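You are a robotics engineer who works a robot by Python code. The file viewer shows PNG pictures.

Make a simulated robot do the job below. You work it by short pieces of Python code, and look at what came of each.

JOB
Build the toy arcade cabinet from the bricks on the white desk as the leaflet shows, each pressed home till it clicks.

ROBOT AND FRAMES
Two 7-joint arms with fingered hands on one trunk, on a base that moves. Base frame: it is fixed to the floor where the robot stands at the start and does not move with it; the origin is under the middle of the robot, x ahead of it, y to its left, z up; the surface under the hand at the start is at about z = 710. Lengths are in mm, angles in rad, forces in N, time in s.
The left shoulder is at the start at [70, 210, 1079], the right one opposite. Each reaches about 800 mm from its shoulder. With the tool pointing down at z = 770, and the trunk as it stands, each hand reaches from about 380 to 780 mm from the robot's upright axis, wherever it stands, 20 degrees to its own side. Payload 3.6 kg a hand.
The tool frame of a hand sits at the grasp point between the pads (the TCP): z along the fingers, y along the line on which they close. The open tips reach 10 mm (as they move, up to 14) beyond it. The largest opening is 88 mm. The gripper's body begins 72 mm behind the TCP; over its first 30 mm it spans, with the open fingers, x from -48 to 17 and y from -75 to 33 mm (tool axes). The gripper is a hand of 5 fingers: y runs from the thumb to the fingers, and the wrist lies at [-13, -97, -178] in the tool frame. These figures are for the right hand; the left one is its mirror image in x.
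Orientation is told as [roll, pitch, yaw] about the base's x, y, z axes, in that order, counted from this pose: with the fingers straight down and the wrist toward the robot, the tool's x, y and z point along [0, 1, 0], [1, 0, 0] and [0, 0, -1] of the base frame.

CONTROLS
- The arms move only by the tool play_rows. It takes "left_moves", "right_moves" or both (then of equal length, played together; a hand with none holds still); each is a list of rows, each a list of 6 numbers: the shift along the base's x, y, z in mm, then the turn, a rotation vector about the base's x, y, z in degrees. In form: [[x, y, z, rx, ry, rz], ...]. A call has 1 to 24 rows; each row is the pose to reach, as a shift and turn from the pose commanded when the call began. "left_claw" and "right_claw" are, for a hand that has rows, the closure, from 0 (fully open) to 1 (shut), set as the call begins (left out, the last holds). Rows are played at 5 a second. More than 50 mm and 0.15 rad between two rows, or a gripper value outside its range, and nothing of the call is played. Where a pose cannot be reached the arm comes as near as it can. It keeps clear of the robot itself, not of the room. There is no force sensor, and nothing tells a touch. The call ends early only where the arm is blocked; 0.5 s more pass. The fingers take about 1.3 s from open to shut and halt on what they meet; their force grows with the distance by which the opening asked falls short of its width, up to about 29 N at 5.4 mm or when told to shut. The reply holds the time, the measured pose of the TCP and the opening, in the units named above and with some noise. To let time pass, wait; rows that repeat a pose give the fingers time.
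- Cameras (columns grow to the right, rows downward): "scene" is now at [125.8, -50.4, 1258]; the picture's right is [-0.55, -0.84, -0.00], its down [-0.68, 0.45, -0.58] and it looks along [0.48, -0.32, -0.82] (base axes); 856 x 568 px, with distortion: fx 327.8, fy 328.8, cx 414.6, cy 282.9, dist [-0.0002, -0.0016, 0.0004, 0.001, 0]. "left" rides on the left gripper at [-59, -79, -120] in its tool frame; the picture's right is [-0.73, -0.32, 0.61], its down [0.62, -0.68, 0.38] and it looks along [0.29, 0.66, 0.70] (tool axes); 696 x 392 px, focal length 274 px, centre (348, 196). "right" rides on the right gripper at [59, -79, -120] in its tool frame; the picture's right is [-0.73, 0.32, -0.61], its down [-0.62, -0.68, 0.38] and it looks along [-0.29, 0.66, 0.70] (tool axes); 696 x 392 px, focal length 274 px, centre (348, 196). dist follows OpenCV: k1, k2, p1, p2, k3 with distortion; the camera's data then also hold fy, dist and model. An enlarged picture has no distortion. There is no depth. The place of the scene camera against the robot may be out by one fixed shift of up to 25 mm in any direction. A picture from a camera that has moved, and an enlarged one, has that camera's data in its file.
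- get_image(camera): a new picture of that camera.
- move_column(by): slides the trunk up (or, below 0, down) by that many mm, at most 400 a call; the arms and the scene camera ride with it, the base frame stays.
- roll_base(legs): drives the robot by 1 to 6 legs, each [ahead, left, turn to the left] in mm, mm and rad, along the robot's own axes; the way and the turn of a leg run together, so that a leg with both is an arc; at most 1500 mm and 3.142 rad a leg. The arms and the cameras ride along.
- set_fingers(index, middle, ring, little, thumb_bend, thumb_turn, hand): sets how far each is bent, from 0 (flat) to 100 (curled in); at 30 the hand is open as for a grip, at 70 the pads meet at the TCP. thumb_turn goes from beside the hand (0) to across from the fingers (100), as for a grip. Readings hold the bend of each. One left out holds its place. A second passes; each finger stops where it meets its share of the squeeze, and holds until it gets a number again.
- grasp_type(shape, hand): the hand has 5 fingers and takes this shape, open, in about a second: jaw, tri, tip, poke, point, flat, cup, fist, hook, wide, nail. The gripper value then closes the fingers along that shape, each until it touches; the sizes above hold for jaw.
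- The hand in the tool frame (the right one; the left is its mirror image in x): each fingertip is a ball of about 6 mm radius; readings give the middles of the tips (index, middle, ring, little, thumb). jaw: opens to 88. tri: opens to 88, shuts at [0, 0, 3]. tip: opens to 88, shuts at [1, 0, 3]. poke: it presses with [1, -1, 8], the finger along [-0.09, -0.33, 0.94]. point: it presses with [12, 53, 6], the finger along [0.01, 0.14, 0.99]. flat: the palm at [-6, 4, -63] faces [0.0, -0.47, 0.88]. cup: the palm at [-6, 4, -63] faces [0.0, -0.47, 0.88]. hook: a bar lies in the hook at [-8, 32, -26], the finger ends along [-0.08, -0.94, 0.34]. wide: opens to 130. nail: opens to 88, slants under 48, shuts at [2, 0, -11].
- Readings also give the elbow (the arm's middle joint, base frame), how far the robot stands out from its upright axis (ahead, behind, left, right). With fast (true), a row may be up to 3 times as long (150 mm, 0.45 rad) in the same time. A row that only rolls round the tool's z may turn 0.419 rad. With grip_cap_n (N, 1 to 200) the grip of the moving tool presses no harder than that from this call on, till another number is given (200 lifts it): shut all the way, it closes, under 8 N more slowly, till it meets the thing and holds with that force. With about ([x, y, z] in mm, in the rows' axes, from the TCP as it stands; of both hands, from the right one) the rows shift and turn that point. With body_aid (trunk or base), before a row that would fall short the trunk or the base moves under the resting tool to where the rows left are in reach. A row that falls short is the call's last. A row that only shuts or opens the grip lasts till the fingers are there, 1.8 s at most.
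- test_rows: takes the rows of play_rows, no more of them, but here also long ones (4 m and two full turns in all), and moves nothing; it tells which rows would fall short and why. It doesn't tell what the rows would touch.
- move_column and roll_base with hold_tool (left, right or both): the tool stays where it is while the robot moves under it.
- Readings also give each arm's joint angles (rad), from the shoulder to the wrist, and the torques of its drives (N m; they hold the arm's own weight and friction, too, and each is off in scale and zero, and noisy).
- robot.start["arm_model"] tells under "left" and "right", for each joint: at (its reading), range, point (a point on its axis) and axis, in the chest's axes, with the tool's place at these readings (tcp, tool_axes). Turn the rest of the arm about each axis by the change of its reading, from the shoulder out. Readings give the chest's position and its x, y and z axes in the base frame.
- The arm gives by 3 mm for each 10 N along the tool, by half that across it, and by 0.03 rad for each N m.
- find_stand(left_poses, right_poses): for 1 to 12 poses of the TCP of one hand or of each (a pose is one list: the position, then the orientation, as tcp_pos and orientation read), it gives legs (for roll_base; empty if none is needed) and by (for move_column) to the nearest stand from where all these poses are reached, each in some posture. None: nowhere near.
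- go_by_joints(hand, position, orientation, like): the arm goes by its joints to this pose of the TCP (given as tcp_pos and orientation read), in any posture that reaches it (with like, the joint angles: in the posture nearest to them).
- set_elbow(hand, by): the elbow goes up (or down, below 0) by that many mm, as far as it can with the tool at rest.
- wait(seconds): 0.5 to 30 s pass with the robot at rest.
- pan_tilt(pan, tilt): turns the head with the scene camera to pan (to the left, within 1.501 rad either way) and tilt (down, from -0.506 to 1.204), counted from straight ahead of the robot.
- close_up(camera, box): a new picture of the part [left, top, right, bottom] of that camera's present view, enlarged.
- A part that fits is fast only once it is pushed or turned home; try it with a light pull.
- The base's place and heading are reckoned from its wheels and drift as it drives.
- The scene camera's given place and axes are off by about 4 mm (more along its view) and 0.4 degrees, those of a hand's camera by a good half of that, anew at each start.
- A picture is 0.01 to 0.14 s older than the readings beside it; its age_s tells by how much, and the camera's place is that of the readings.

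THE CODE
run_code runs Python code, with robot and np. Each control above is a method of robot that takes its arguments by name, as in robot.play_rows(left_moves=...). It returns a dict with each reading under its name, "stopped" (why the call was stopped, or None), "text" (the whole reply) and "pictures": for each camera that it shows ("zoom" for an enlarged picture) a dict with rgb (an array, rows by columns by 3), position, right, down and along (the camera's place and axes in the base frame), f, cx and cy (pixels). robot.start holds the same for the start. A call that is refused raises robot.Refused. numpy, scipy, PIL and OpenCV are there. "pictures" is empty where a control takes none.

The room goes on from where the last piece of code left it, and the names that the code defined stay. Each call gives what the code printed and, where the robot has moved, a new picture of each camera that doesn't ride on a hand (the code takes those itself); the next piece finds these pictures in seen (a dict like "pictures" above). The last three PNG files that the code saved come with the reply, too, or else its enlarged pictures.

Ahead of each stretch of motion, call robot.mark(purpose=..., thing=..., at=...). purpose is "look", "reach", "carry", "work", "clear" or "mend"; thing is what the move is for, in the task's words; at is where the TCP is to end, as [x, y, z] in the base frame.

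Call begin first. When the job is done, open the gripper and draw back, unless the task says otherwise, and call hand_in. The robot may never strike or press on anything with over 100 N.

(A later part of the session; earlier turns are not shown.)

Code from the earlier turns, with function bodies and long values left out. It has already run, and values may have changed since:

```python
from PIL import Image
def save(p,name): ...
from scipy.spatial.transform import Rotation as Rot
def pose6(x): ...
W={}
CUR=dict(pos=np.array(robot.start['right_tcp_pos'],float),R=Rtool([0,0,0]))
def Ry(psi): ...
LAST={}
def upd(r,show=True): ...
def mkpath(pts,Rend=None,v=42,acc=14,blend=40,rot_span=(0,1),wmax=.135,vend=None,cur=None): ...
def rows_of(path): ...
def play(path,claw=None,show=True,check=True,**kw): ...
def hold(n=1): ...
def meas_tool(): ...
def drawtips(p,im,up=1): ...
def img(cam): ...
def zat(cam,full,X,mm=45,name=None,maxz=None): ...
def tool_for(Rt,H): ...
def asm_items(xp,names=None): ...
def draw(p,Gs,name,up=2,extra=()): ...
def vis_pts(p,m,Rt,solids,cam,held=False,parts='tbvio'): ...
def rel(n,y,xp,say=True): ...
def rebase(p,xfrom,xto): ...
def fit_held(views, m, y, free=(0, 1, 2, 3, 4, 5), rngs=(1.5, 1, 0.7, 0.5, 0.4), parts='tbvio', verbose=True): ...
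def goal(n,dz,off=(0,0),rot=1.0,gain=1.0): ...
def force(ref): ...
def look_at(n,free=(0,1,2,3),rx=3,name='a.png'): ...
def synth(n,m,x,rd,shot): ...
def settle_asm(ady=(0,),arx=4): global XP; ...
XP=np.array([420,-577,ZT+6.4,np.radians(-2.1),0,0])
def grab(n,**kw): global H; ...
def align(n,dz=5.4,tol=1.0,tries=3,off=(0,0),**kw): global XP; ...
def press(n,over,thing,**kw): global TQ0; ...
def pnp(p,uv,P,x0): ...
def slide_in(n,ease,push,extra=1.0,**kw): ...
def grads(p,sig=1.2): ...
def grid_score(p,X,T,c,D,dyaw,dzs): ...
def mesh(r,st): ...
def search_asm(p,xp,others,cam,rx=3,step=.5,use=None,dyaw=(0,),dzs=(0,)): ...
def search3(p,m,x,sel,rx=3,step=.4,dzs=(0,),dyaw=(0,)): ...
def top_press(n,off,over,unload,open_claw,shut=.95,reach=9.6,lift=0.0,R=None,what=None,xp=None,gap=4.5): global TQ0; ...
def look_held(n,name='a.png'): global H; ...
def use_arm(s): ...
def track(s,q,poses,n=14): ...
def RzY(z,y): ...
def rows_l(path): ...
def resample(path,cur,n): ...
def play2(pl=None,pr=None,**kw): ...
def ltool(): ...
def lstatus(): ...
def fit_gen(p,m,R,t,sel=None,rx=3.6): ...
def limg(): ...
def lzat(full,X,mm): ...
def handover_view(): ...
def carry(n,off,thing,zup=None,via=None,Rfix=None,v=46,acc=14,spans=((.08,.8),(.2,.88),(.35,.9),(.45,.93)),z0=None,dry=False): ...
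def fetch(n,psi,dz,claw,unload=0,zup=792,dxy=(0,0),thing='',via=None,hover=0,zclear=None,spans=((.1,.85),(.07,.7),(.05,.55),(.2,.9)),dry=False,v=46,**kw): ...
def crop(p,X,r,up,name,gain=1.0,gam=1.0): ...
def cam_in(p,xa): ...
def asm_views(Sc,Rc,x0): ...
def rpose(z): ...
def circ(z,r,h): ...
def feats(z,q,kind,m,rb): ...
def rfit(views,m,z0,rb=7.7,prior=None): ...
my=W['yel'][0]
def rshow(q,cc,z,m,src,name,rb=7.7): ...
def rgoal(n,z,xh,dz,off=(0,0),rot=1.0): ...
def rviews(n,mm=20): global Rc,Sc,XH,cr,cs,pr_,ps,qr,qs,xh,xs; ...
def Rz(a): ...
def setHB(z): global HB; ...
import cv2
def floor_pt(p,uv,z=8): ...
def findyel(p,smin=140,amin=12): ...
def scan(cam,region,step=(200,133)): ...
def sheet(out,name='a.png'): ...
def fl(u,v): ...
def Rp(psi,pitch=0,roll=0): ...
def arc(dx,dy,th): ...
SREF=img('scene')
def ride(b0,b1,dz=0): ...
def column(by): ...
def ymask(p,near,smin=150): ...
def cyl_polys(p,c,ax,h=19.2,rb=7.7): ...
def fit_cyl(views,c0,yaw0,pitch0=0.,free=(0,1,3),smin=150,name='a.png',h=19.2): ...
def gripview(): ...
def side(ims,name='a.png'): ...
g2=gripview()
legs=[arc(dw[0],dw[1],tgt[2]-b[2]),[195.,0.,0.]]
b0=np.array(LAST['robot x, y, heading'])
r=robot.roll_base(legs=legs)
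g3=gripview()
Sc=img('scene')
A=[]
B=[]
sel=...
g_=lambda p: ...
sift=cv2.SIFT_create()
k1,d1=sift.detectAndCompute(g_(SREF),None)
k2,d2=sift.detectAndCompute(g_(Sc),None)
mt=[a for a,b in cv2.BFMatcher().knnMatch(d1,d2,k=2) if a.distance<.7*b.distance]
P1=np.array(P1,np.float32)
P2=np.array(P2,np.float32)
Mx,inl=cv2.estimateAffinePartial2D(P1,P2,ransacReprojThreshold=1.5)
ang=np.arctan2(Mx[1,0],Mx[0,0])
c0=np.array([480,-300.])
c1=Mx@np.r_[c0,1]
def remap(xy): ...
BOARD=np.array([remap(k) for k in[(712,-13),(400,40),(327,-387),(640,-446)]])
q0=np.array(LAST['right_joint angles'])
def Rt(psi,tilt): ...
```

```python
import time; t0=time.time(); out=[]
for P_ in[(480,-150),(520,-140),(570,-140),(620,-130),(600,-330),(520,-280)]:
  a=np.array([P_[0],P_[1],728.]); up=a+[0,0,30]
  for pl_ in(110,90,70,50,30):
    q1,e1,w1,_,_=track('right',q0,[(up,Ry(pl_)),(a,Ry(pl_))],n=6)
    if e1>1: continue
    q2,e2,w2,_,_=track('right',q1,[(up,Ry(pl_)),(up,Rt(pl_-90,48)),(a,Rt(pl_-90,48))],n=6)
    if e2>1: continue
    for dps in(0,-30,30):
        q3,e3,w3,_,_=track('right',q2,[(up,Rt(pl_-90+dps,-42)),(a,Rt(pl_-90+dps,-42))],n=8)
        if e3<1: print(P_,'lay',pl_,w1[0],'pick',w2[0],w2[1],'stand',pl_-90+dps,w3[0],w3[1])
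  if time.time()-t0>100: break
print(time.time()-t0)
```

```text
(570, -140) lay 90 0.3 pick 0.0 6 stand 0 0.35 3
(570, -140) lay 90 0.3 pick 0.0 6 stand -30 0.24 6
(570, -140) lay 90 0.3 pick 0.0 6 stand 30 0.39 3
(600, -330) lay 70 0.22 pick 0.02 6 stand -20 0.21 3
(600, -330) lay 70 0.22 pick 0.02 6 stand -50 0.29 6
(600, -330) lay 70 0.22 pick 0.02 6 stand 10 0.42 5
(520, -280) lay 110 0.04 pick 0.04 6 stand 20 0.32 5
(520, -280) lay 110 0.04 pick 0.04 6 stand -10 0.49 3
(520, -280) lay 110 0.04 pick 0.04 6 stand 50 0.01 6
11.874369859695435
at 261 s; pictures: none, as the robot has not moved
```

```python
t0=time.time()
for P_ in[(470,-150),(510,-145),(560,-140),(610,-135),(450,-240)]:
  a=np.array([P_[0],P_[1],728.]); up=a+[0,0,25]
  for pl_ in(-90,-70,-50,-30):
    q1,e1,w1,_,_=track('right',q0,[(up,Ry(pl_)),(a,Ry(pl_))],n=6)
    if e1>1: continue
    q2,e2,w2,_,_=track('right',q1,[(up,Ry(pl_)),(up,Rt(pl_+90,-35)),(a,Rt(pl_+90,-35))],n=6)
    if e2>1: continue
    for ps_ in(30,50,70,90):
        q3,e3,w3,el,_=track('right',q2,[(up,Rt(ps_,55)),(a,Rt(ps_,55))],n=8)
        if e3<1: print(P_,'lay',pl_,w1[0],'pick',w2[0],w2[1],'stand',ps_,w3[0],w3[1],q3.round(1),el)
print(time.time()-t0)
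```

```text
(510, -145) lay -30 0.12 pick 0.21 6 stand 50 0.14 6 [ 0.8  0.7 -1.6  1.9 -0.3 -1.2  0.4] [ 244. -395.  917.]
(510, -145) lay -30 0.12 pick 0.21 6 stand 70 0.48 4 [ 0.9  0.9 -1.6  2.  -0.3 -0.7  0.3] [ 221. -433.  940.]
(510, -145) lay -30 0.12 pick 0.21 6 stand 90 0.56 4 [ 0.7  0.9 -1.4  1.9  0.2 -0.3 -0.3] [ 194. -452.  941.]
(560, -140) lay -50 0.07 pick 0.19 6 stand 30 0.01 6 [ 1.6  0.1 -2.5  1.6  0.4 -1.3  1.3] [ 364. -245. 1070.]
(560, -140) lay -50 0.07 pick 0.19 6 stand 50 0.26 6 [ 1.1  0.6 -1.7  1.8 -0.2 -1.1  0.6] [ 285. -374.  951.]
(560, -140) lay -50 0.07 pick 0.19 6 stand 70 0.66 4 [ 0.9  0.8 -1.5  1.8 -0.2 -0.7  0.3] [ 245. -413.  941.]
(560, -140) lay -50 0.07 pick 0.19 6 stand 90 0.75 4 [ 0.9  0.8 -1.4  1.7  0.4 -0.2 -0.5] [ 228. -430.  944.]
(560, -140) lay -30 0.14 pick 0.1 6 stand 30 0.03 6 [ 1.6  0.1 -2.5  1.6  0.4 -1.3  1.3] [ 364. -246. 1069.]
(560, -140) lay -30 0.14 pick 0.1 6 stand 50 0.26 6 [ 1.1  0.6 -1.8  1.8 -0.1 -1.1  0.6] [ 294. -372.  964.]
(560, -140) lay -30 0.14 pick 0.1 6 stand 70 0.5 3 [ 1.   0.8 -1.6  1.8 -0.2 -0.7  0.3] [ 251. -413.  948.]
(560, -140) lay -30 0.14 pick 0.1 6 stand 90 0.61 3 [ 0.9  0.8 -1.5  1.7  0.4 -0.2 -0.4] [ 230. -431.  947.]
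(610, -135) lay -70 0.03 pick 0.12 6 stand 30 0.13 6 [ 1.4  0.2 -2.2  1.4  0.3 -1.3  1. ] [ 357. -265. 1028.]
(610, -135) lay -70 0.03 pick 0.12 6 stand 50 0.4 6 [ 1.2  0.5 -1.8  1.6 -0.1 -1.   0.6] [ 310. -348.  969.]
(610, -135) lay -70 0.03 pick 0.12 6 stand 70 0.75 3 [ 1.   0.7 -1.6  1.6 -0.1 -0.6  0.3] [ 275. -388.  951.]
(610, -135) lay -70 0.03 pick 0.12 6 stand 90 0.92 3 [ 1.   0.7 -1.6  1.5  0.7 -0.1 -0.6] [ 267. -404.  960.]
(610, -135) lay -50 0.11 pick 0.21 6 stand 30 0.13 6 [ 1.4  0.2 -2.2  1.4  0.3 -1.3  1. ] [ 357. -265. 1028.]
(610, -135) lay -50 0.11 pick 0.21 6 stand 50 0.4 6 [ 1.1  0.5 -1.8  1.6 -0.1 -1.   0.6] [ 306. -350.  961.]
(610, -135) lay -50 0.11 pick 0.21 6 stand 70 0.78 3 [ 1.   0.7 -1.5  1.6 -0.1 -0.5  0.2] [ 267. -388.  939.]
(610, -135) lay -50 0.11 pick 0.21 6 stand 90 0.75 6 [ 1.   0.7 -1.5  1.5  0.8 -0.1 -0.8] [ 263. -404.  953.]
(450, -240) lay -50 0.03 pick 0.08 6 stand 50 0.28 4 [ 0.7  1.1 -1.6  2.2 -0.4 -1.1  0.5] [ 171. -471.  955.]
(450, -240) lay -50 0.03 pick 0.08 6 stand 70 0.32 4 [ 0.6  1.2 -1.4  2.1 -0.5 -0.6  0.4] [ 135. -494.  976.]
(450, -240) lay -50 0.03 pick 0.08 6 stand 90 0.45 4 [ 0.4  1.2 -1.1  2.   0.3 -0.  -0.5] [ 112. -500.  979.]
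(450, -240) lay -30 0.11 pick 0.15 6 stand 50 0.28 4 [ 0.7  1.1 -1.6  2.2 -0.4 -1.1  0.5] [ 171. -471.  955.]
(450, -240) lay -30 0.11 pick 0.15 6 stand 70 0.32 4 [ 0.6  1.2 -1.4  2.1 -0.5 -0.6  0.4] [ 133. -493.  975.]
(450, -240) lay -30 0.11 pick 0.15 6 stand 90 0.45 4 [ 0.4  1.2 -1.1  2.   0.4 -0.1 -0.6] [ 111. -500.  978.]
7.1024394035339355
at 261 s; pictures: none, as the robot has not moved
```

```python
PS=np.array([588,-160,717.2]); a=PS+[0,0,10.7]; up=a+[0,0,25]
print(track('right',q0,[(up,Ry(-20)),(a,Ry(-20)),(up,Ry(-20)),(up,Rt(70,-35)),(a,Rt(70,-35)),(up,Rt(70,-35)),(up,Rt(70,55)),(a+[0,0,5],Rt(70,55)),(up+[0,0,20],Rt(70,55)),(up+[0,0,10],Ry(0))],n=8))
robot.mark(purpose='mend',thing='lay the yellow round brick on the board to take it anew',at=[float(v) for v in a])
path=mkpath([[PS[0],PS[1],775],a+[0,0,1.2]],Ry(-20),v=36,acc=11,vend=4,rot_span=(0,.7)); play(path)
Sc=img('scene'); zat('scene',Sc,a,30,'b.png'); g4=gripview(); side([g3,g4])
```

```text
(array([ 2.97,  0.9 , -0.15,  0.03,  2.21, -1.41, -3.  ]), np.float64(1345.9), (np.float64(0.0), np.int64(2)), array([  58., -453., 1283.]), array([ 102., -684., 1457.]))
t 263.2 stop None | tcp [ 587.9 -162.6  730.2] err [-0.1 -2.6  1.1] rot err deg [-0.01  0.31 -0.17] | w 16.8 chest z 1084.2
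   q [1.307, 0.545, -1.749, 1.524, 0.667, -1.194, 1.604] tq [12.58, 0.31, 5.13, 1.05, -0.43, 0.17, 0.07] 
   tips [[0.5, 11.9, 3.2], [-6.6, -2.6, -50.5], [-20.9, -3.4, -55.1], [-31.9, -4.4, -59.5], [0.4, -15.9, 1.4]] bend [64.0, 100.0, 100.0, 100.0, 61.0, 100.0]
at 263 s; pictures: scene, b.png, a.png
```

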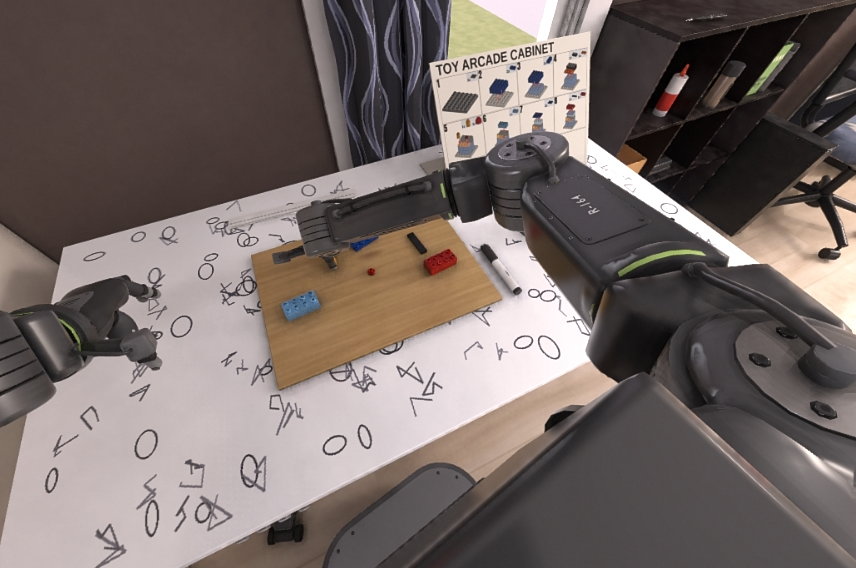

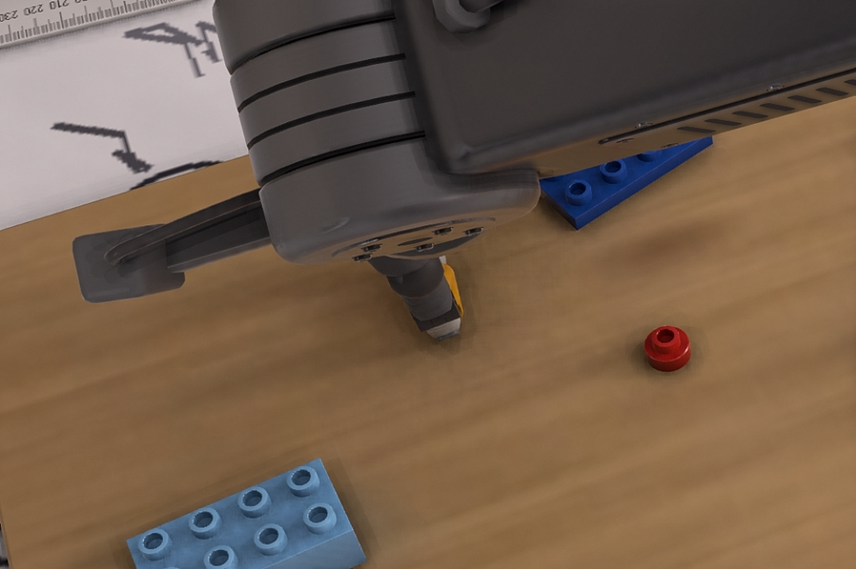

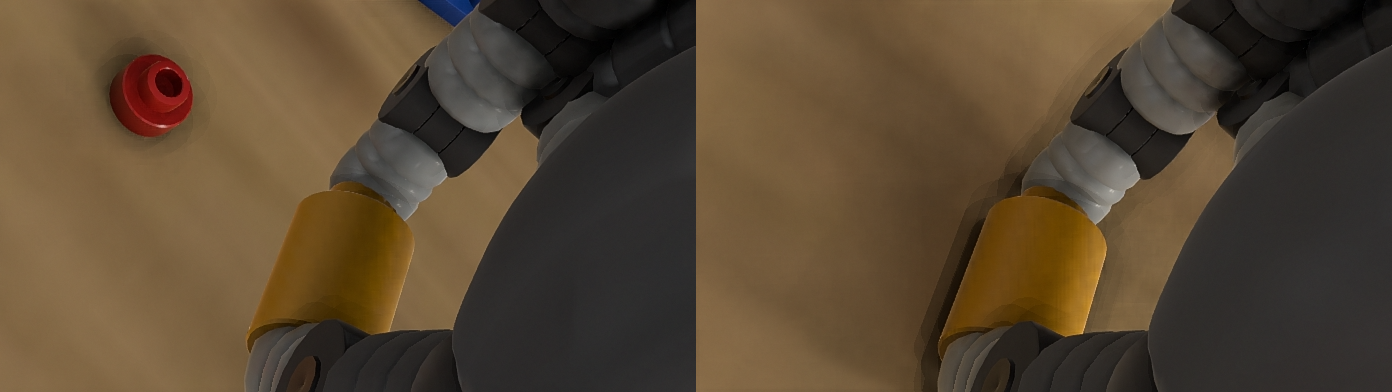

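```python
q0=np.array(LAST['right_joint angles'])
for pl_ in(-20,-35,-50):
  for ps_ in(70,55):
    ch=[(a,Ry(pl_)),(up,Ry(pl_)),(up,Rt(pl_+90,-35)),(a,Rt(pl_+90,-35)),(up,Rt(pl_+90,-35)),(up,Rt(ps_,55)),(a+[0,0,5],Rt(ps_,55)),(up+[0,0,20],Rt(ps_,55)),(up+[0,0,10],Ry(0))]
    print(pl_,ps_,robot.test_rows(right_moves=rows_of(ch))['text'][:200].split('\n')[0])
    q=q0; o=[]
    for c in ch: q,e,w,_,_=track('right',q,[c],n=10); o.append((e,w[0],int(w[1])))
    print('   ',[(float(x),float(y_),z) for x,y_,z in o])
```

```text
-20 70 right hand would fall short: row 3, 4, 5, 6 (row 3: joint 6 at its end (1 is at the shoulder); short by 0.0 mm and 0.227 rad; another posture of the arm reaches the last pose; with body_aid the robot 
    [(0.0, 0.26, 6), (0.0, 0.31, 6), (36.6, 0.06, 6), (38.2, 0.08, 6), (51.1, 0.0, 4), (1326.3, 0.0, 2), (1286.7, 0.0, 1), (1238.3, 0.0, 1), (1272.9, 0.0, 1)]
-20 55 right hand would fall short: row 3, 4, 5, 6 (row 3: joint 6 at its end (1 is at the shoulder); short by 0.0 mm and 0.227 rad; another posture of the arm reaches the last pose; with body_aid the robot 
    [(0.0, 0.26, 6), (0.0, 0.31, 6), (36.6, 0.06, 6), (38.2, 0.08, 6), (51.1, 0.0, 4), (1308.9, 0.0, 2), (1251.7, 0.0, 1), (1239.5, 0.0, 1), (1271.5, 0.0, 1)]
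-35 70 right hand would fall short: row 4, 5 (row 4: joint 6 at its end (1 is at the shoulder); short by 21.0 mm and 0.017 rad; another posture of the arm reaches the last pose; with body_aid the robot looks
    [(0.0, 0.23, 6), (0.0, 0.26, 6), (3.6, 0.01, 6), (51.1, 0.0, 4), (4.2, 0.0, 6), (1330.1, 0.0, 2), (1260.7, 0.0, 1), (1241.8, 0.0, 1), (1272.8, 0.0, 1)]
-35 55 right hand would fall short: row 4, 5 (row 4: joint 6 at its end (1 is at the shoulder); short by 21.0 mm and 0.017 rad; another posture of the arm reaches the last pose; with body_aid the robot looks
    [(0.0, 0.23, 6), (0.0, 0.26, 6), (3.6, 0.01, 6), (51.1, 0.0, 4), (4.2, 0.0, 6), (1299.7, 0.0, 2), (1282.6, 0.0, 1), (1236.4, 0.0, 1), (1271.8, 0.0, 1)]
-50 70 every row is in reach
    [(0.0, 0.2, 6), (0.0, 0.21, 6), (0.0, 0.39, 3), (0.0, 0.37, 6), (0.0, 0.37, 6), (0.0, 0.71, 6), (0.0, 0.77, 4), (0.0, 0.71, 4), (0.0, 0.2, 6)]
-50 55 every row is in reach
    [(0.0, 0.2, 6), (0.0, 0.21, 6), (0.0, 0.39, 3), (0.0, 0.37, 6), (0.0, 0.37, 6), (0.0, 0.49, 6), (0.0, 0.5, 6), (0.0, 0.47, 6), (0.0, 0.23, 6)]
at 263 s; pictures: scene
```

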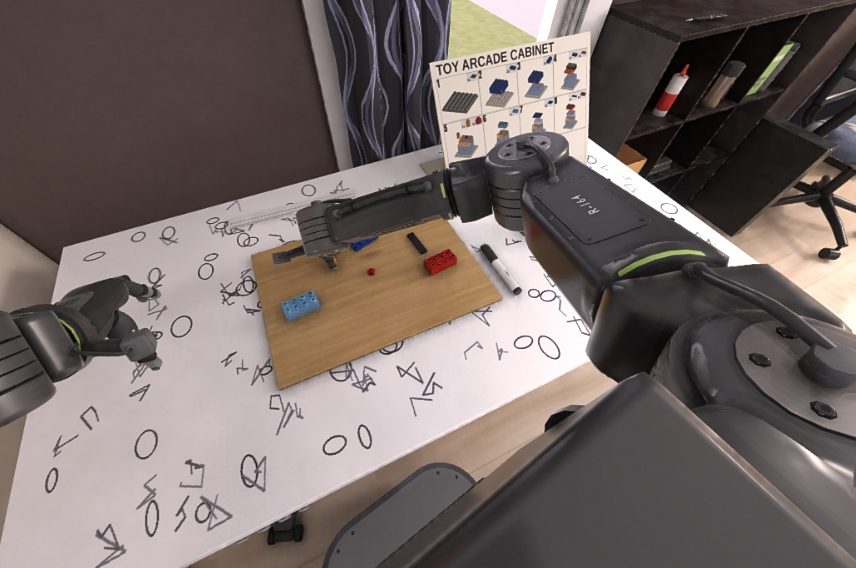

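```python
a=np.array([590,-141,727.9]); up=a+[0,0,25]
ch=[(a,Ry(-52)),(up,Ry(-52)),(up,Rt(38,-35)),(a,Rt(38,-35)),(up,Rt(38,-35)),(up+[0,-15,0],Rt(62,55)),(a+[0,-15,5],Rt(62,55))]
t=robot.test_rows(right_moves=rows_of(ch))['text']; print(t[:100]); assert 'every row' in t
p0=CUR['pos'].copy(); TQ0=LAST['right_joint torques']
path=[(p0+(a-p0)*[s,s,0]+[0,0,z],Ry(-20-32*s)) for s,z in((.15,2),(.38,4),(.62,4),(.85,3),(1,1),(1,-1),(1,-2.4))]
play(path); print(force(TQ0)); g5=gripview(); side([g4,g5])
```

```text
every row is in reach
right fingertips at the last pose, as now bent (base frame): [[597.0, -150.0, 
t 265.0 stop None | tcp [ 592.1 -144.2  730.1] err [ 2.1 -3.2  3.4] rot err deg [ 0.02  0.16 -0.54] | w 16.3 chest z 1087.9
   q [1.457, 0.257, -2.009, 1.267, 0.991, -1.382, 2.126] tq [11.97, -1.06, 3.5, 0.41, 0.15, 0.34, -0.03] 
   tips [[0.5, 11.9, 3.2], [-6.6, -2.6, -50.5], [-20.9, -3.4, -55.1], [-31.9, -4.4, -59.5], [1.6, -14.9, 1.8]] bend [64.0, 100.0, 100.0, 100.0, 61.0, 100.0]
[ 2.08  0.93 -3.55]
at 265 s; pictures: scene, a.png
```

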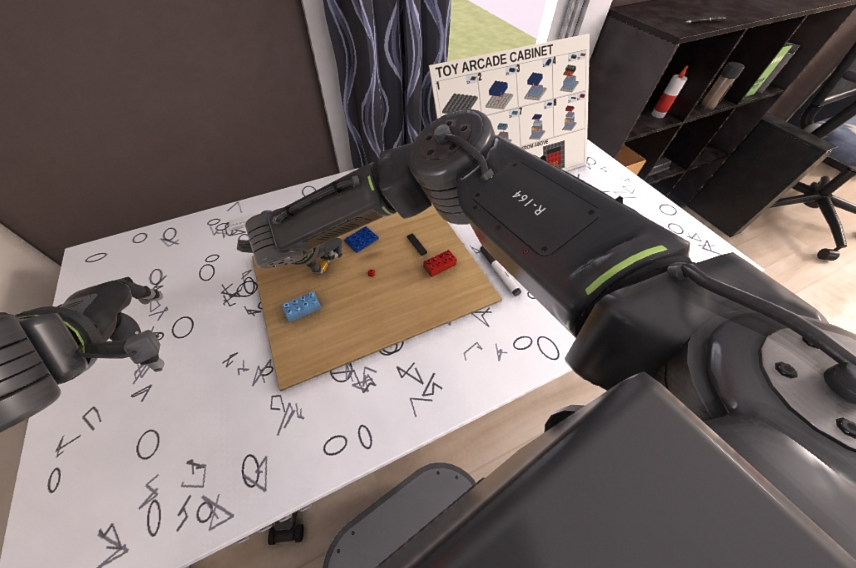

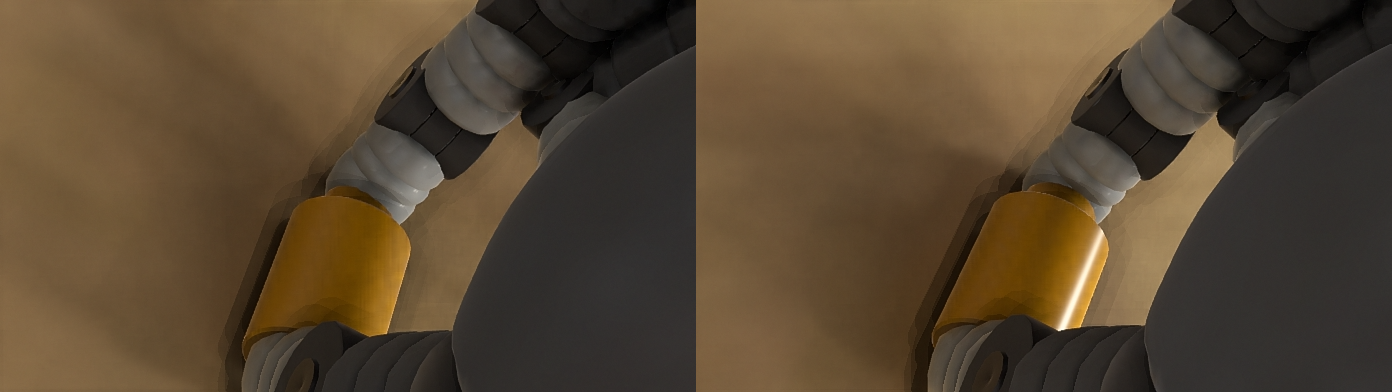

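```python
play([(CUR['pos']+[0,0,1.4],CUR['R'])],show=False); print(LAST['right_tcp_pos'],force(TQ0))
play(hold(1),claw=.58)
pm,Rm=meas_tool(); c=pm+Rm@[1,-2,4]; Rc=img('right'); Sc=img('scene'); pz=zat('right',Rc,c,30); pS=zat('scene',Sc,c,30)
xc=fit_cyl([pz,pS],np.r_[c[:2],724.9],np.radians(-52),free=(0,1,2,3),smin=185); print('in tool',Rm.T@(xc[:3]-pm))
```

```text
[591.7, -144.6, 730.4] [ 0.3   0.01 -0.86]
t 268.4 stop None | tcp [ 589.9 -144.1  730.2] err [-0.1 -3.1  2.1] rot err deg [ 0.1   0.15 -0.37] | w 38.1 chest z 1086.4
   q [1.484, 0.253, -2.047, 1.281, 1.021, -1.367, 2.142] tq [13.52, -0.03, 3.54, -0.07, -0.25, -0.18, -0.02] 
   tips [[0.7, 25.4, 4.6], [-6.2, -3.1, -40.5], [-20.8, -6.0, -45.8], [-31.0, -6.1, -52.3], [-0.4, -24.2, 1.9]] bend [51.0, 93.0, 95.0, 96.0, 53.0, 100.0]
cyl centre [ 590.97 -141.63  724.11] yaw -48.7 pitch 0.0 med 0.36 in 0.53
in tool [ 2.37 -1.29  6.1 ]
at 268 s; pictures: scene, a.png, b.png
```

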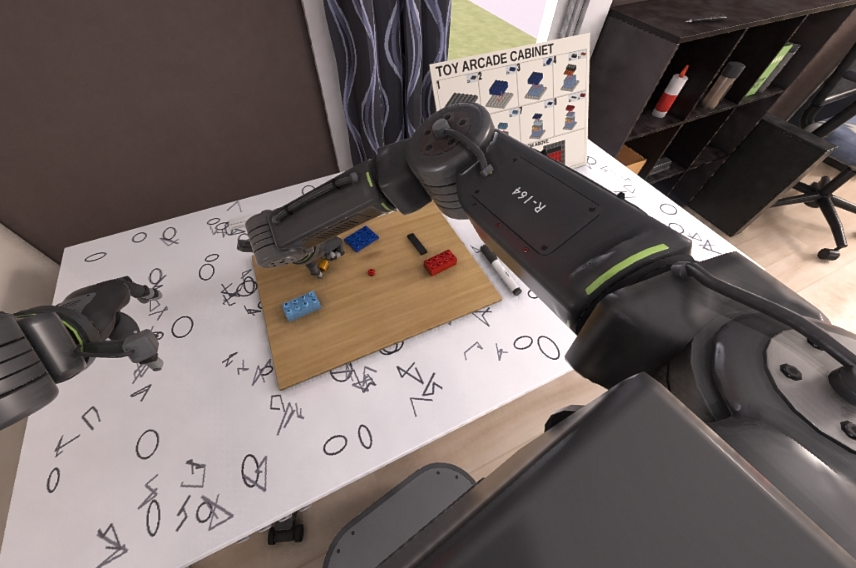

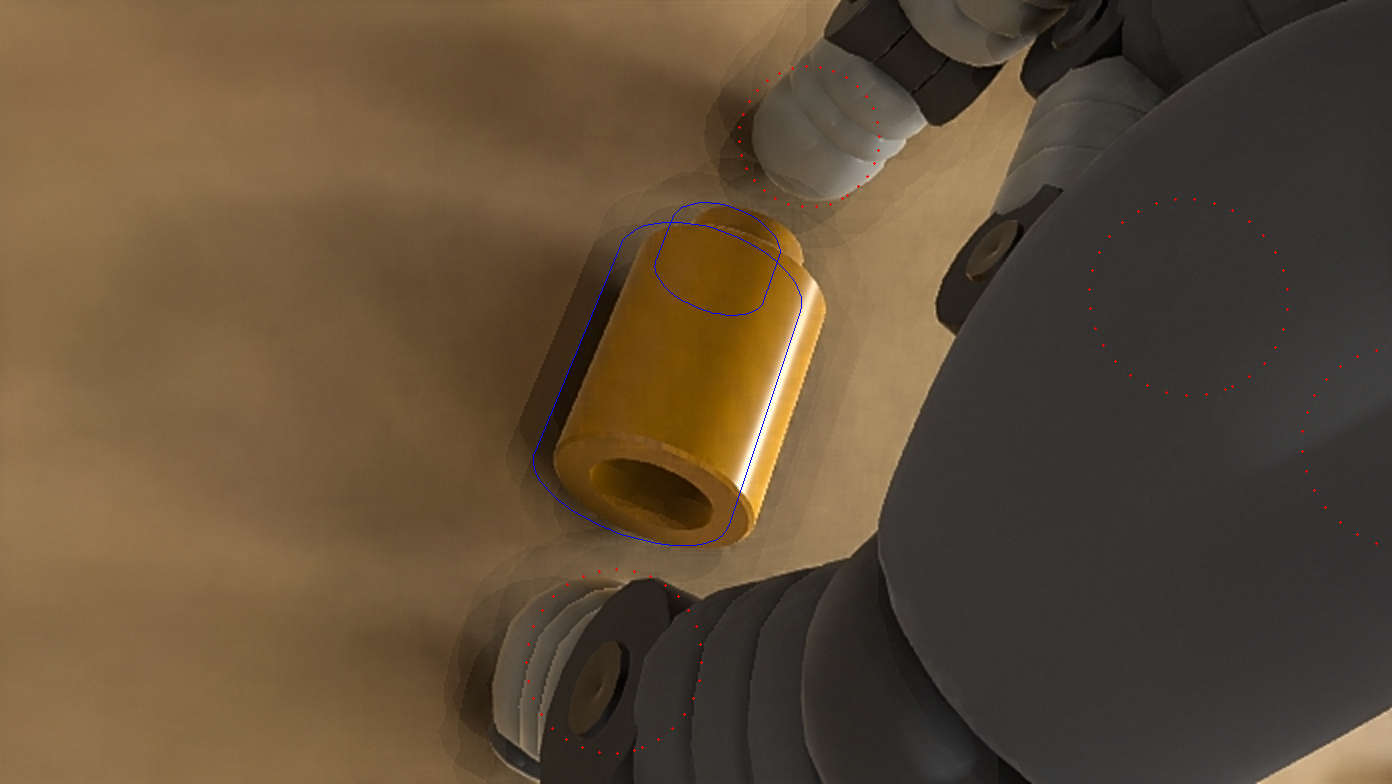

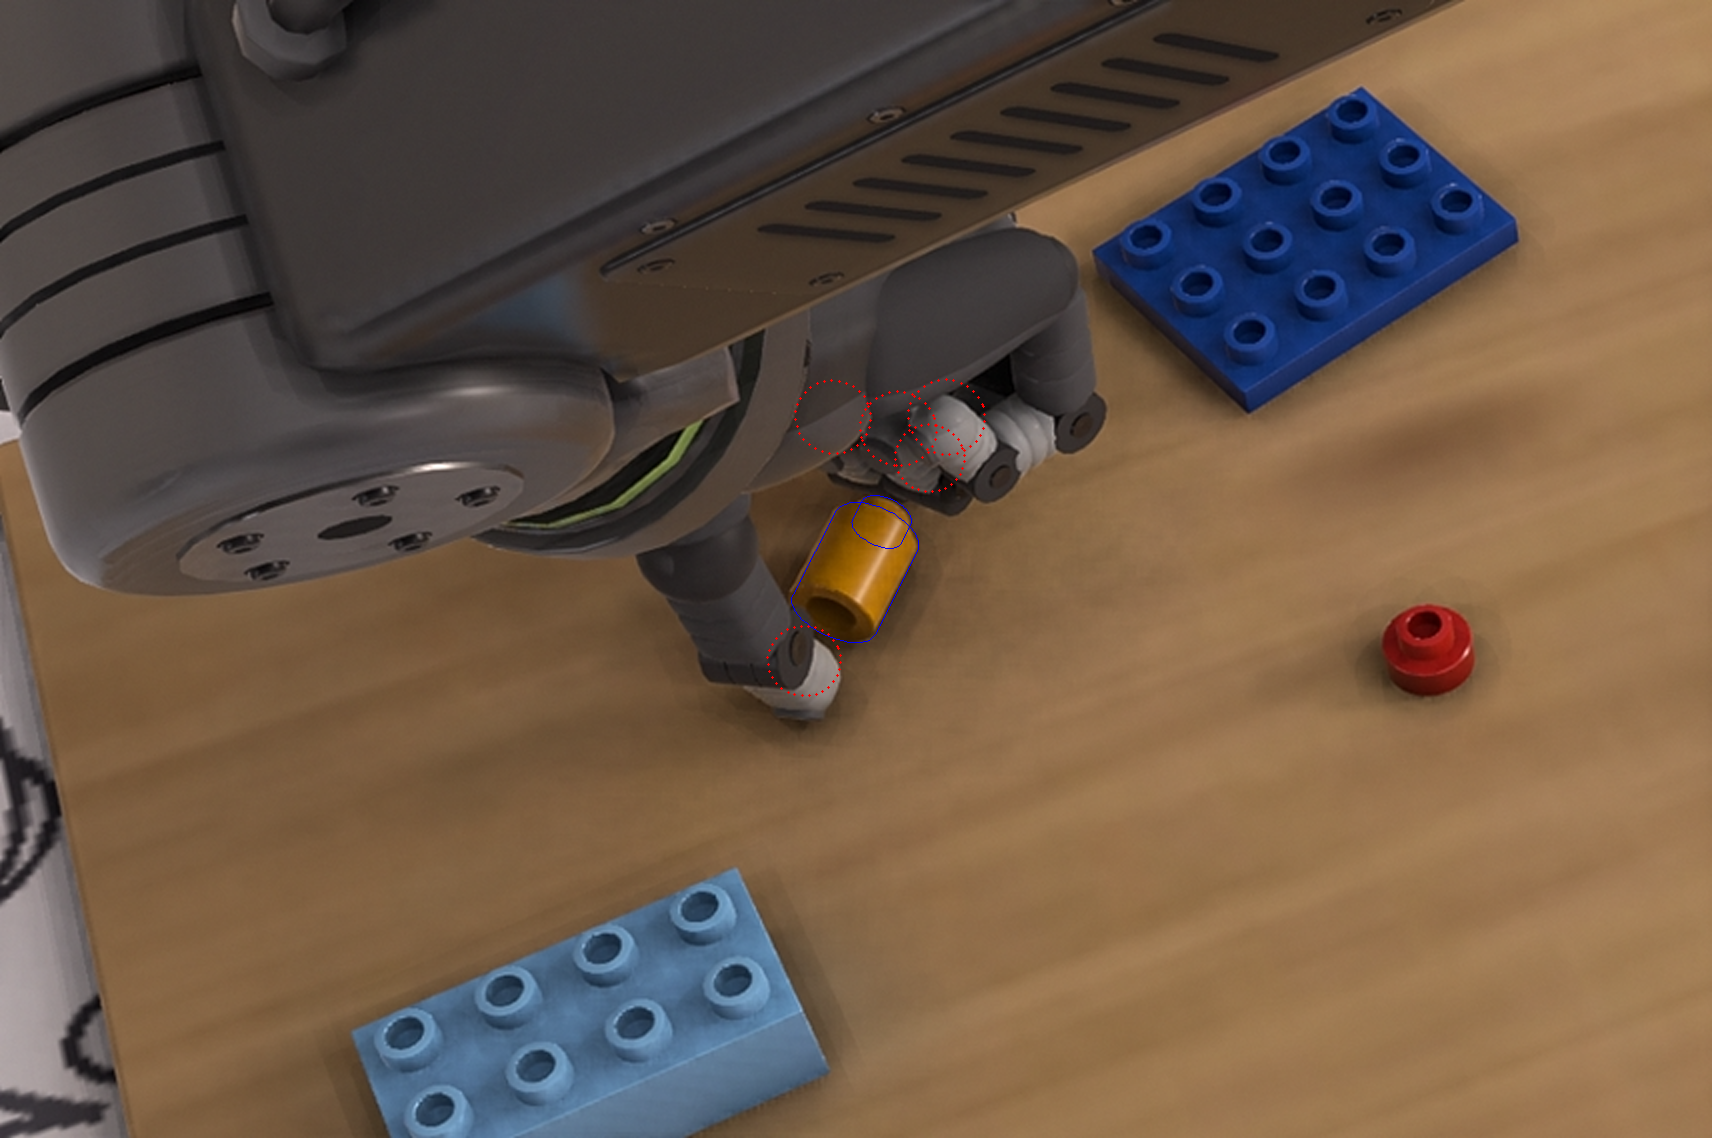

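```python
def lying(c,yaw):
    ax=np.array([np.cos(yaw),np.sin(yaw),0]); R=np.c_[np.cross([0,0,1],ax),[0,0,1],ax]; return R,c+ax*9.6
def efit(p,R,t,m=None,rx=2.5,sel=None,name='a.png',free=(0,1,2,4,5),up=2):
    m=m or my; q=dict(p); q['position']=R.T@(p['position']-t)
    for k in('right','down','along'): q[k]=R.T@p[k]
    s=sel or (lambda P,K,X,p_:np.ones(len(P),bool))
    y=search3(q,m,np.zeros(6),s,rx,dzs=(-2,-1,0,1,2),dyaw=(0,)); y=fit_held([(q,s)],m,y,free,rngs=(1,.8,.6,.5,.4)); R2,t2=pose6(y)
    if name: Image.fromarray(drawtips(p,draw(q,[((0,0,255),vis_pts(q,m,(R2,t2),(),'scene',False))],None,up),up)).save(name)
    return R@R2,t+R@t2
Rl0,tl0=lying(pm+Rm@[1,-1.3,5],np.radians(-50))
Rl1,tl1=efit(pz,Rl0,tl0); cY=tl1-Rl1[:,2]*9.6; print(cY,Rl1[:,2],np.degrees(np.arctan2(Rl1[1,2],Rl1[0,2])),'in tool',Rm.T@(cY-pm))
```

```text
held [-0.  0.  0.] [ 0.  0. -0.] [(103, 1.06, 0.49)]
[ 589.89 -142.45  725.2 ] [ 0.64 -0.77 -0.  ] -50.0 in tool [ 1.  -1.3  5. ]
at 268 s; pictures: a.png
```

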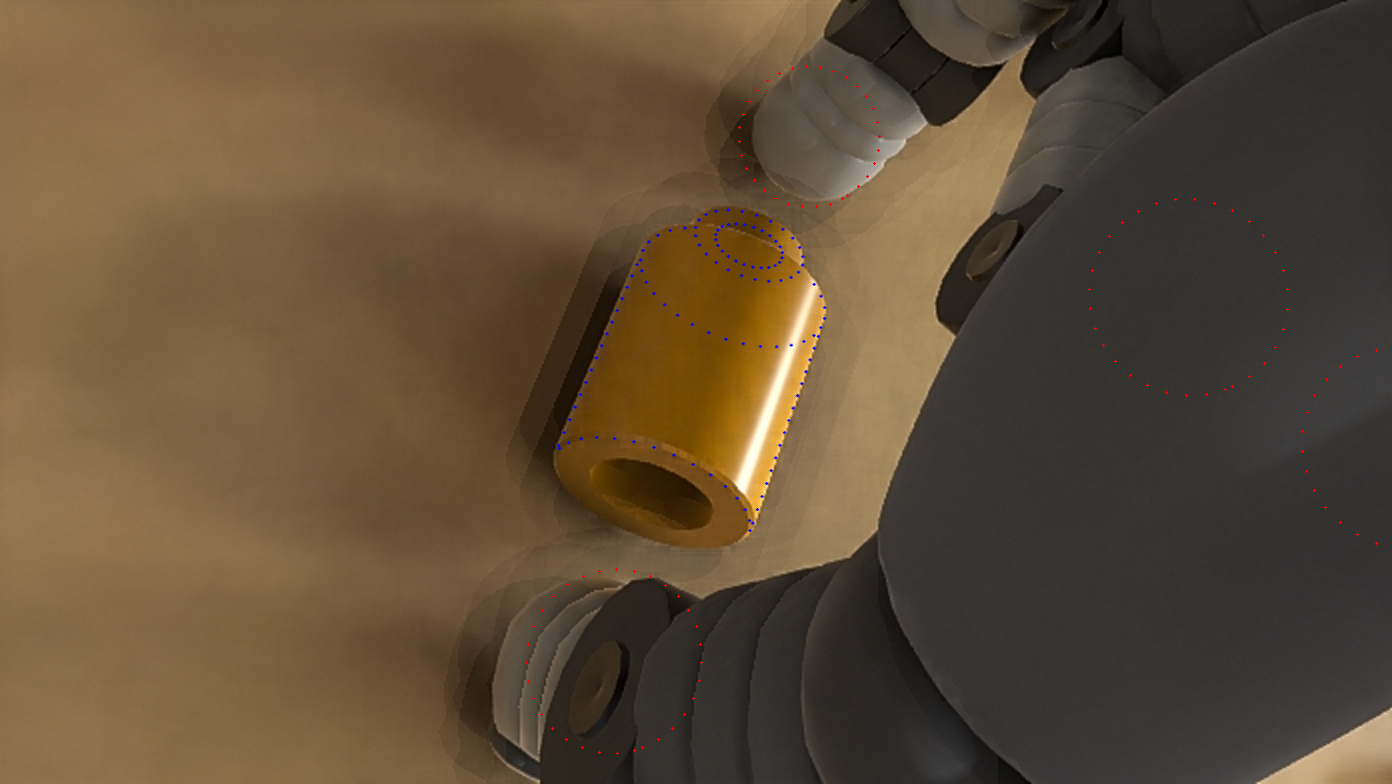

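```python
sY=np.array([np.cos(np.radians(-50)),np.sin(np.radians(-50)),0]); cY=np.array([590.5,-142.0,724.9]); gp=cY+sY*3.4
Rk=Rt(40,-35); tk=gp-Rk@[.3,0,3]
robot.mark(purpose='mend',thing='take the yellow round brick slantwise, to stand it up',at=[float(v) for v in tk])
p0=CUR['pos'].copy(); R0_=CUR['R'].copy(); rv=Rot.from_matrix(Rk@R0_.T).as_rotvec(); N=14
ss=np.r_[.02,np.linspace(.09,.97,N-2),1]
path=[(p0+(tk-p0)*s+[0,0,min(12,5+60*s)],Rot.from_rotvec(rv*s).as_matrix()@R0_) for s in ss]
play(path)
pm,Rm=meas_tool(); Rc=img('right'); Sc=img('scene'); pz=zat('right',Rc,cY,30); pS=zat('scene',Sc,cY,30); save(pS,'b.png')
Rl1,tl1=efit(pz,*lying(cY,np.radians(-50)))
Lc=limg(); save(lzat(Lc,cY+[15,-15,25],60),'c.png')
```

```text
t 271.6 stop None | tcp [ 593.7 -148.8  738. ] err [-0.25 -2.69 -1.19] rot err deg [-0.24  0.47 -0.07] | w 36.1 chest z 1083.5
   q [1.159, 0.489, -1.447, 0.775, 2.272, -1.005, -0.627] tq [14.75, 0.57, 4.04, 1.05, 0.28, 0.09, 0.0] 
   tips [[0.4, 24.6, 3.9], [-6.2, -3.1, -40.5], [-20.8, -6.0, -45.8], [-31.0, -6.1, -52.3], [-0.4, -24.2, 1.9]] bend [52.0, 93.0, 95.0, 96.0, 53.0, 100.0]
held [ 1.07 -1.13 -2.24] [ 0.   -1.41  0.75] [(119, 0.53, 0.74)]
at 272 s; pictures: scene, b.png, a.png, c.png
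```

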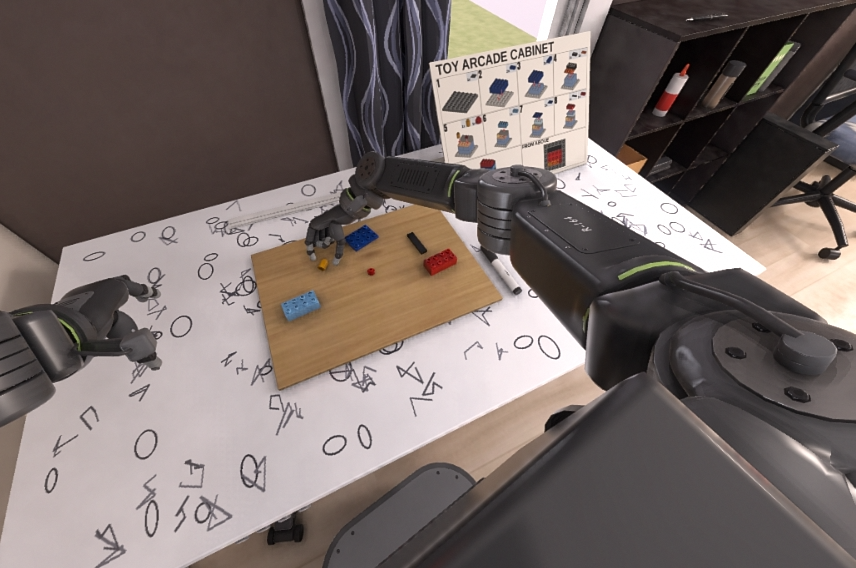

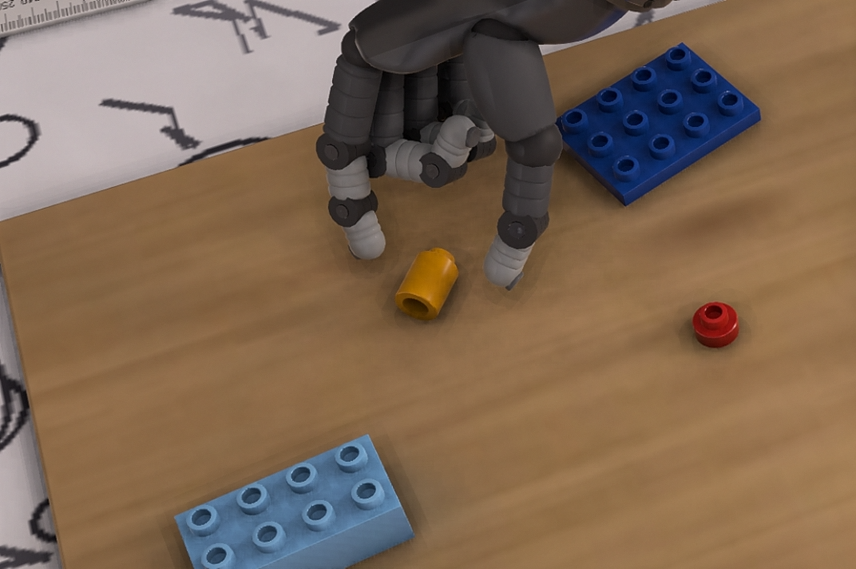

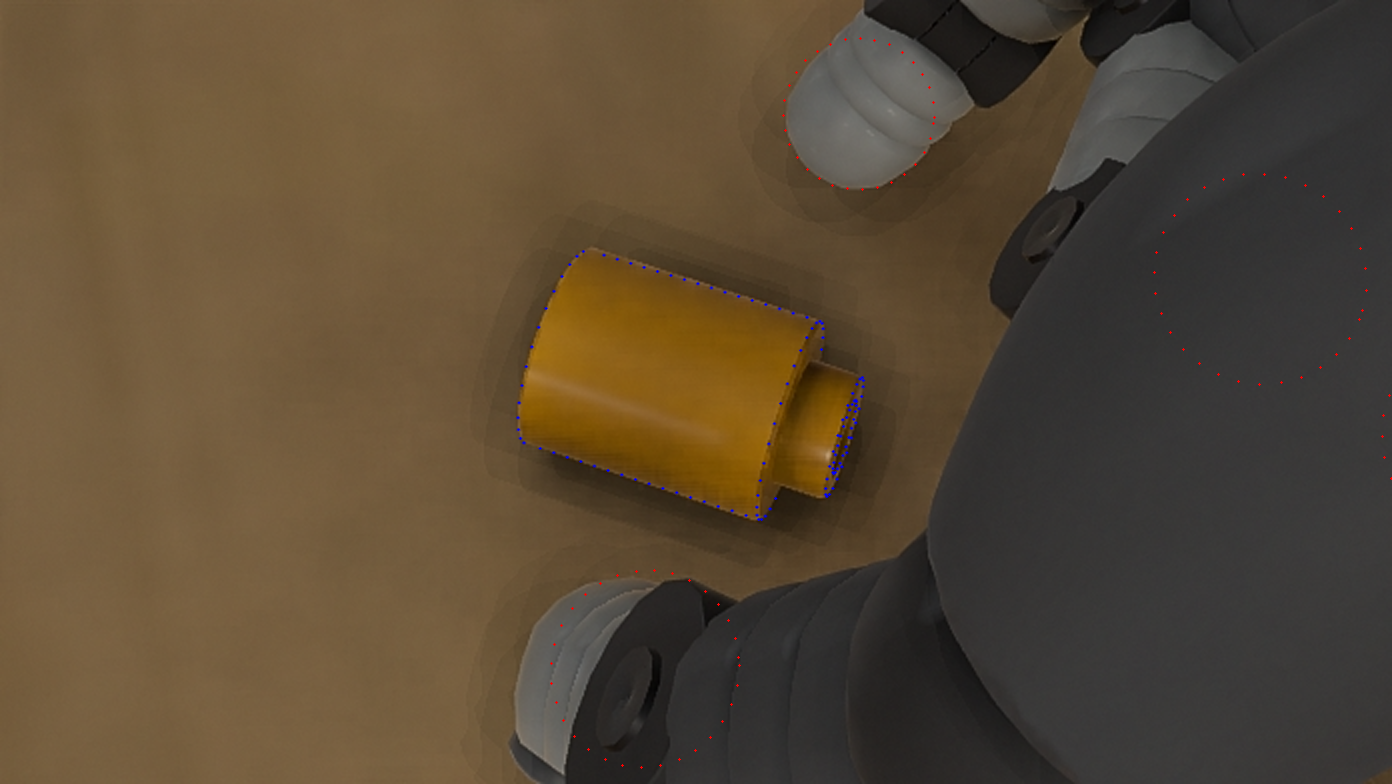

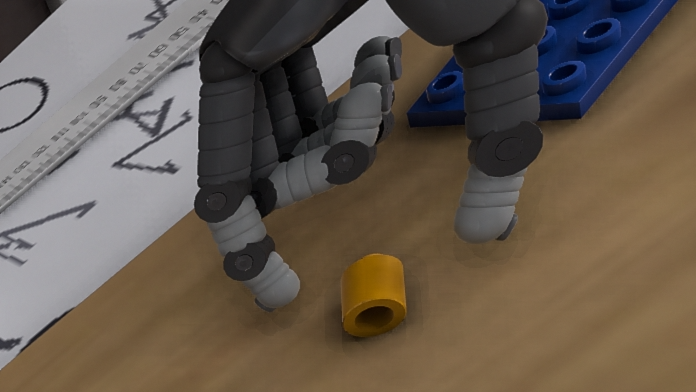

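```python
cH=tl1-Rl1[:,2]*9.6; print(cH,Rl1[:,2])
d=cH+Rl1[:,2]*3.2-(pm+Rm@[.5,0,3]); print(d); p0=CUR['pos'].copy(); TQ0=LAST['right_joint torques']
play([(p0+d*[a_,a_,b_],CUR['R']) for a_,b_ in((.7,.45),(1,.85),(1,1))]); print(force(TQ0))
pm,Rm=meas_tool(); Rc=img('right'); Sc=img('scene'); pz=zat('right',Rc,cH,30); pS=zat('scene',Sc,cY,30)
Rl1,tl1=efit(pz,Rl1,tl1); cH=tl1-Rl1[:,2]*9.6; e=cH+Rl1[:,2]*3.2-(pm+Rm@[.5,0,3]); print('grip point - tip middle',e,'along axis',e@Rl1[:,2])
cS=crop(pS,cY,120,5,'b.png',1.2,.8); Lc=limg(); pLz=lzat(Lc,cY,40); cL=crop(pLz,cY,200,3,'c.png',1.3,.8); print(cS,cL)
```

```text
[ 589.78 -139.68  723.54] [ 0.65 -0.76  0.02]
[ -0.44   5.07 -12.22]
t 272.8 stop None | tcp [ 592.4 -145.4  729.6] err [-1.11 -4.36  2.63] rot err deg [-0.29  0.36 -0.24] | w 37.0 chest z 1083.6
   q [1.143, 0.461, -1.436, 0.735, 2.271, -1.002, -0.649] tq [12.45, 0.63, 2.93, 0.91, 0.02, 0.04, -0.06] 
   tips [[0.0, 24.1, 3.4], [-6.2, -3.1, -40.5], [-20.8, -6.0, -45.8], [-31.0, -6.1, -52.3], [-0.4, -24.2, 1.9]] bend [53.0, 93.0, 95.0, 96.0, 53.0, 100.0]
[-0.9   0.13 -3.49]
held [-1.84  1.39 -0.33] [ 0.   -0.06  0.05] [(120, 0.52, 0.68)]
grip point - tip middle [-0.79  0.74 -2.43] along axis -1.1366157268450199
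(309, 194, 5) (148, 45, 3)
at 273 s; pictures: scene, a.png, b.png, c.png
```

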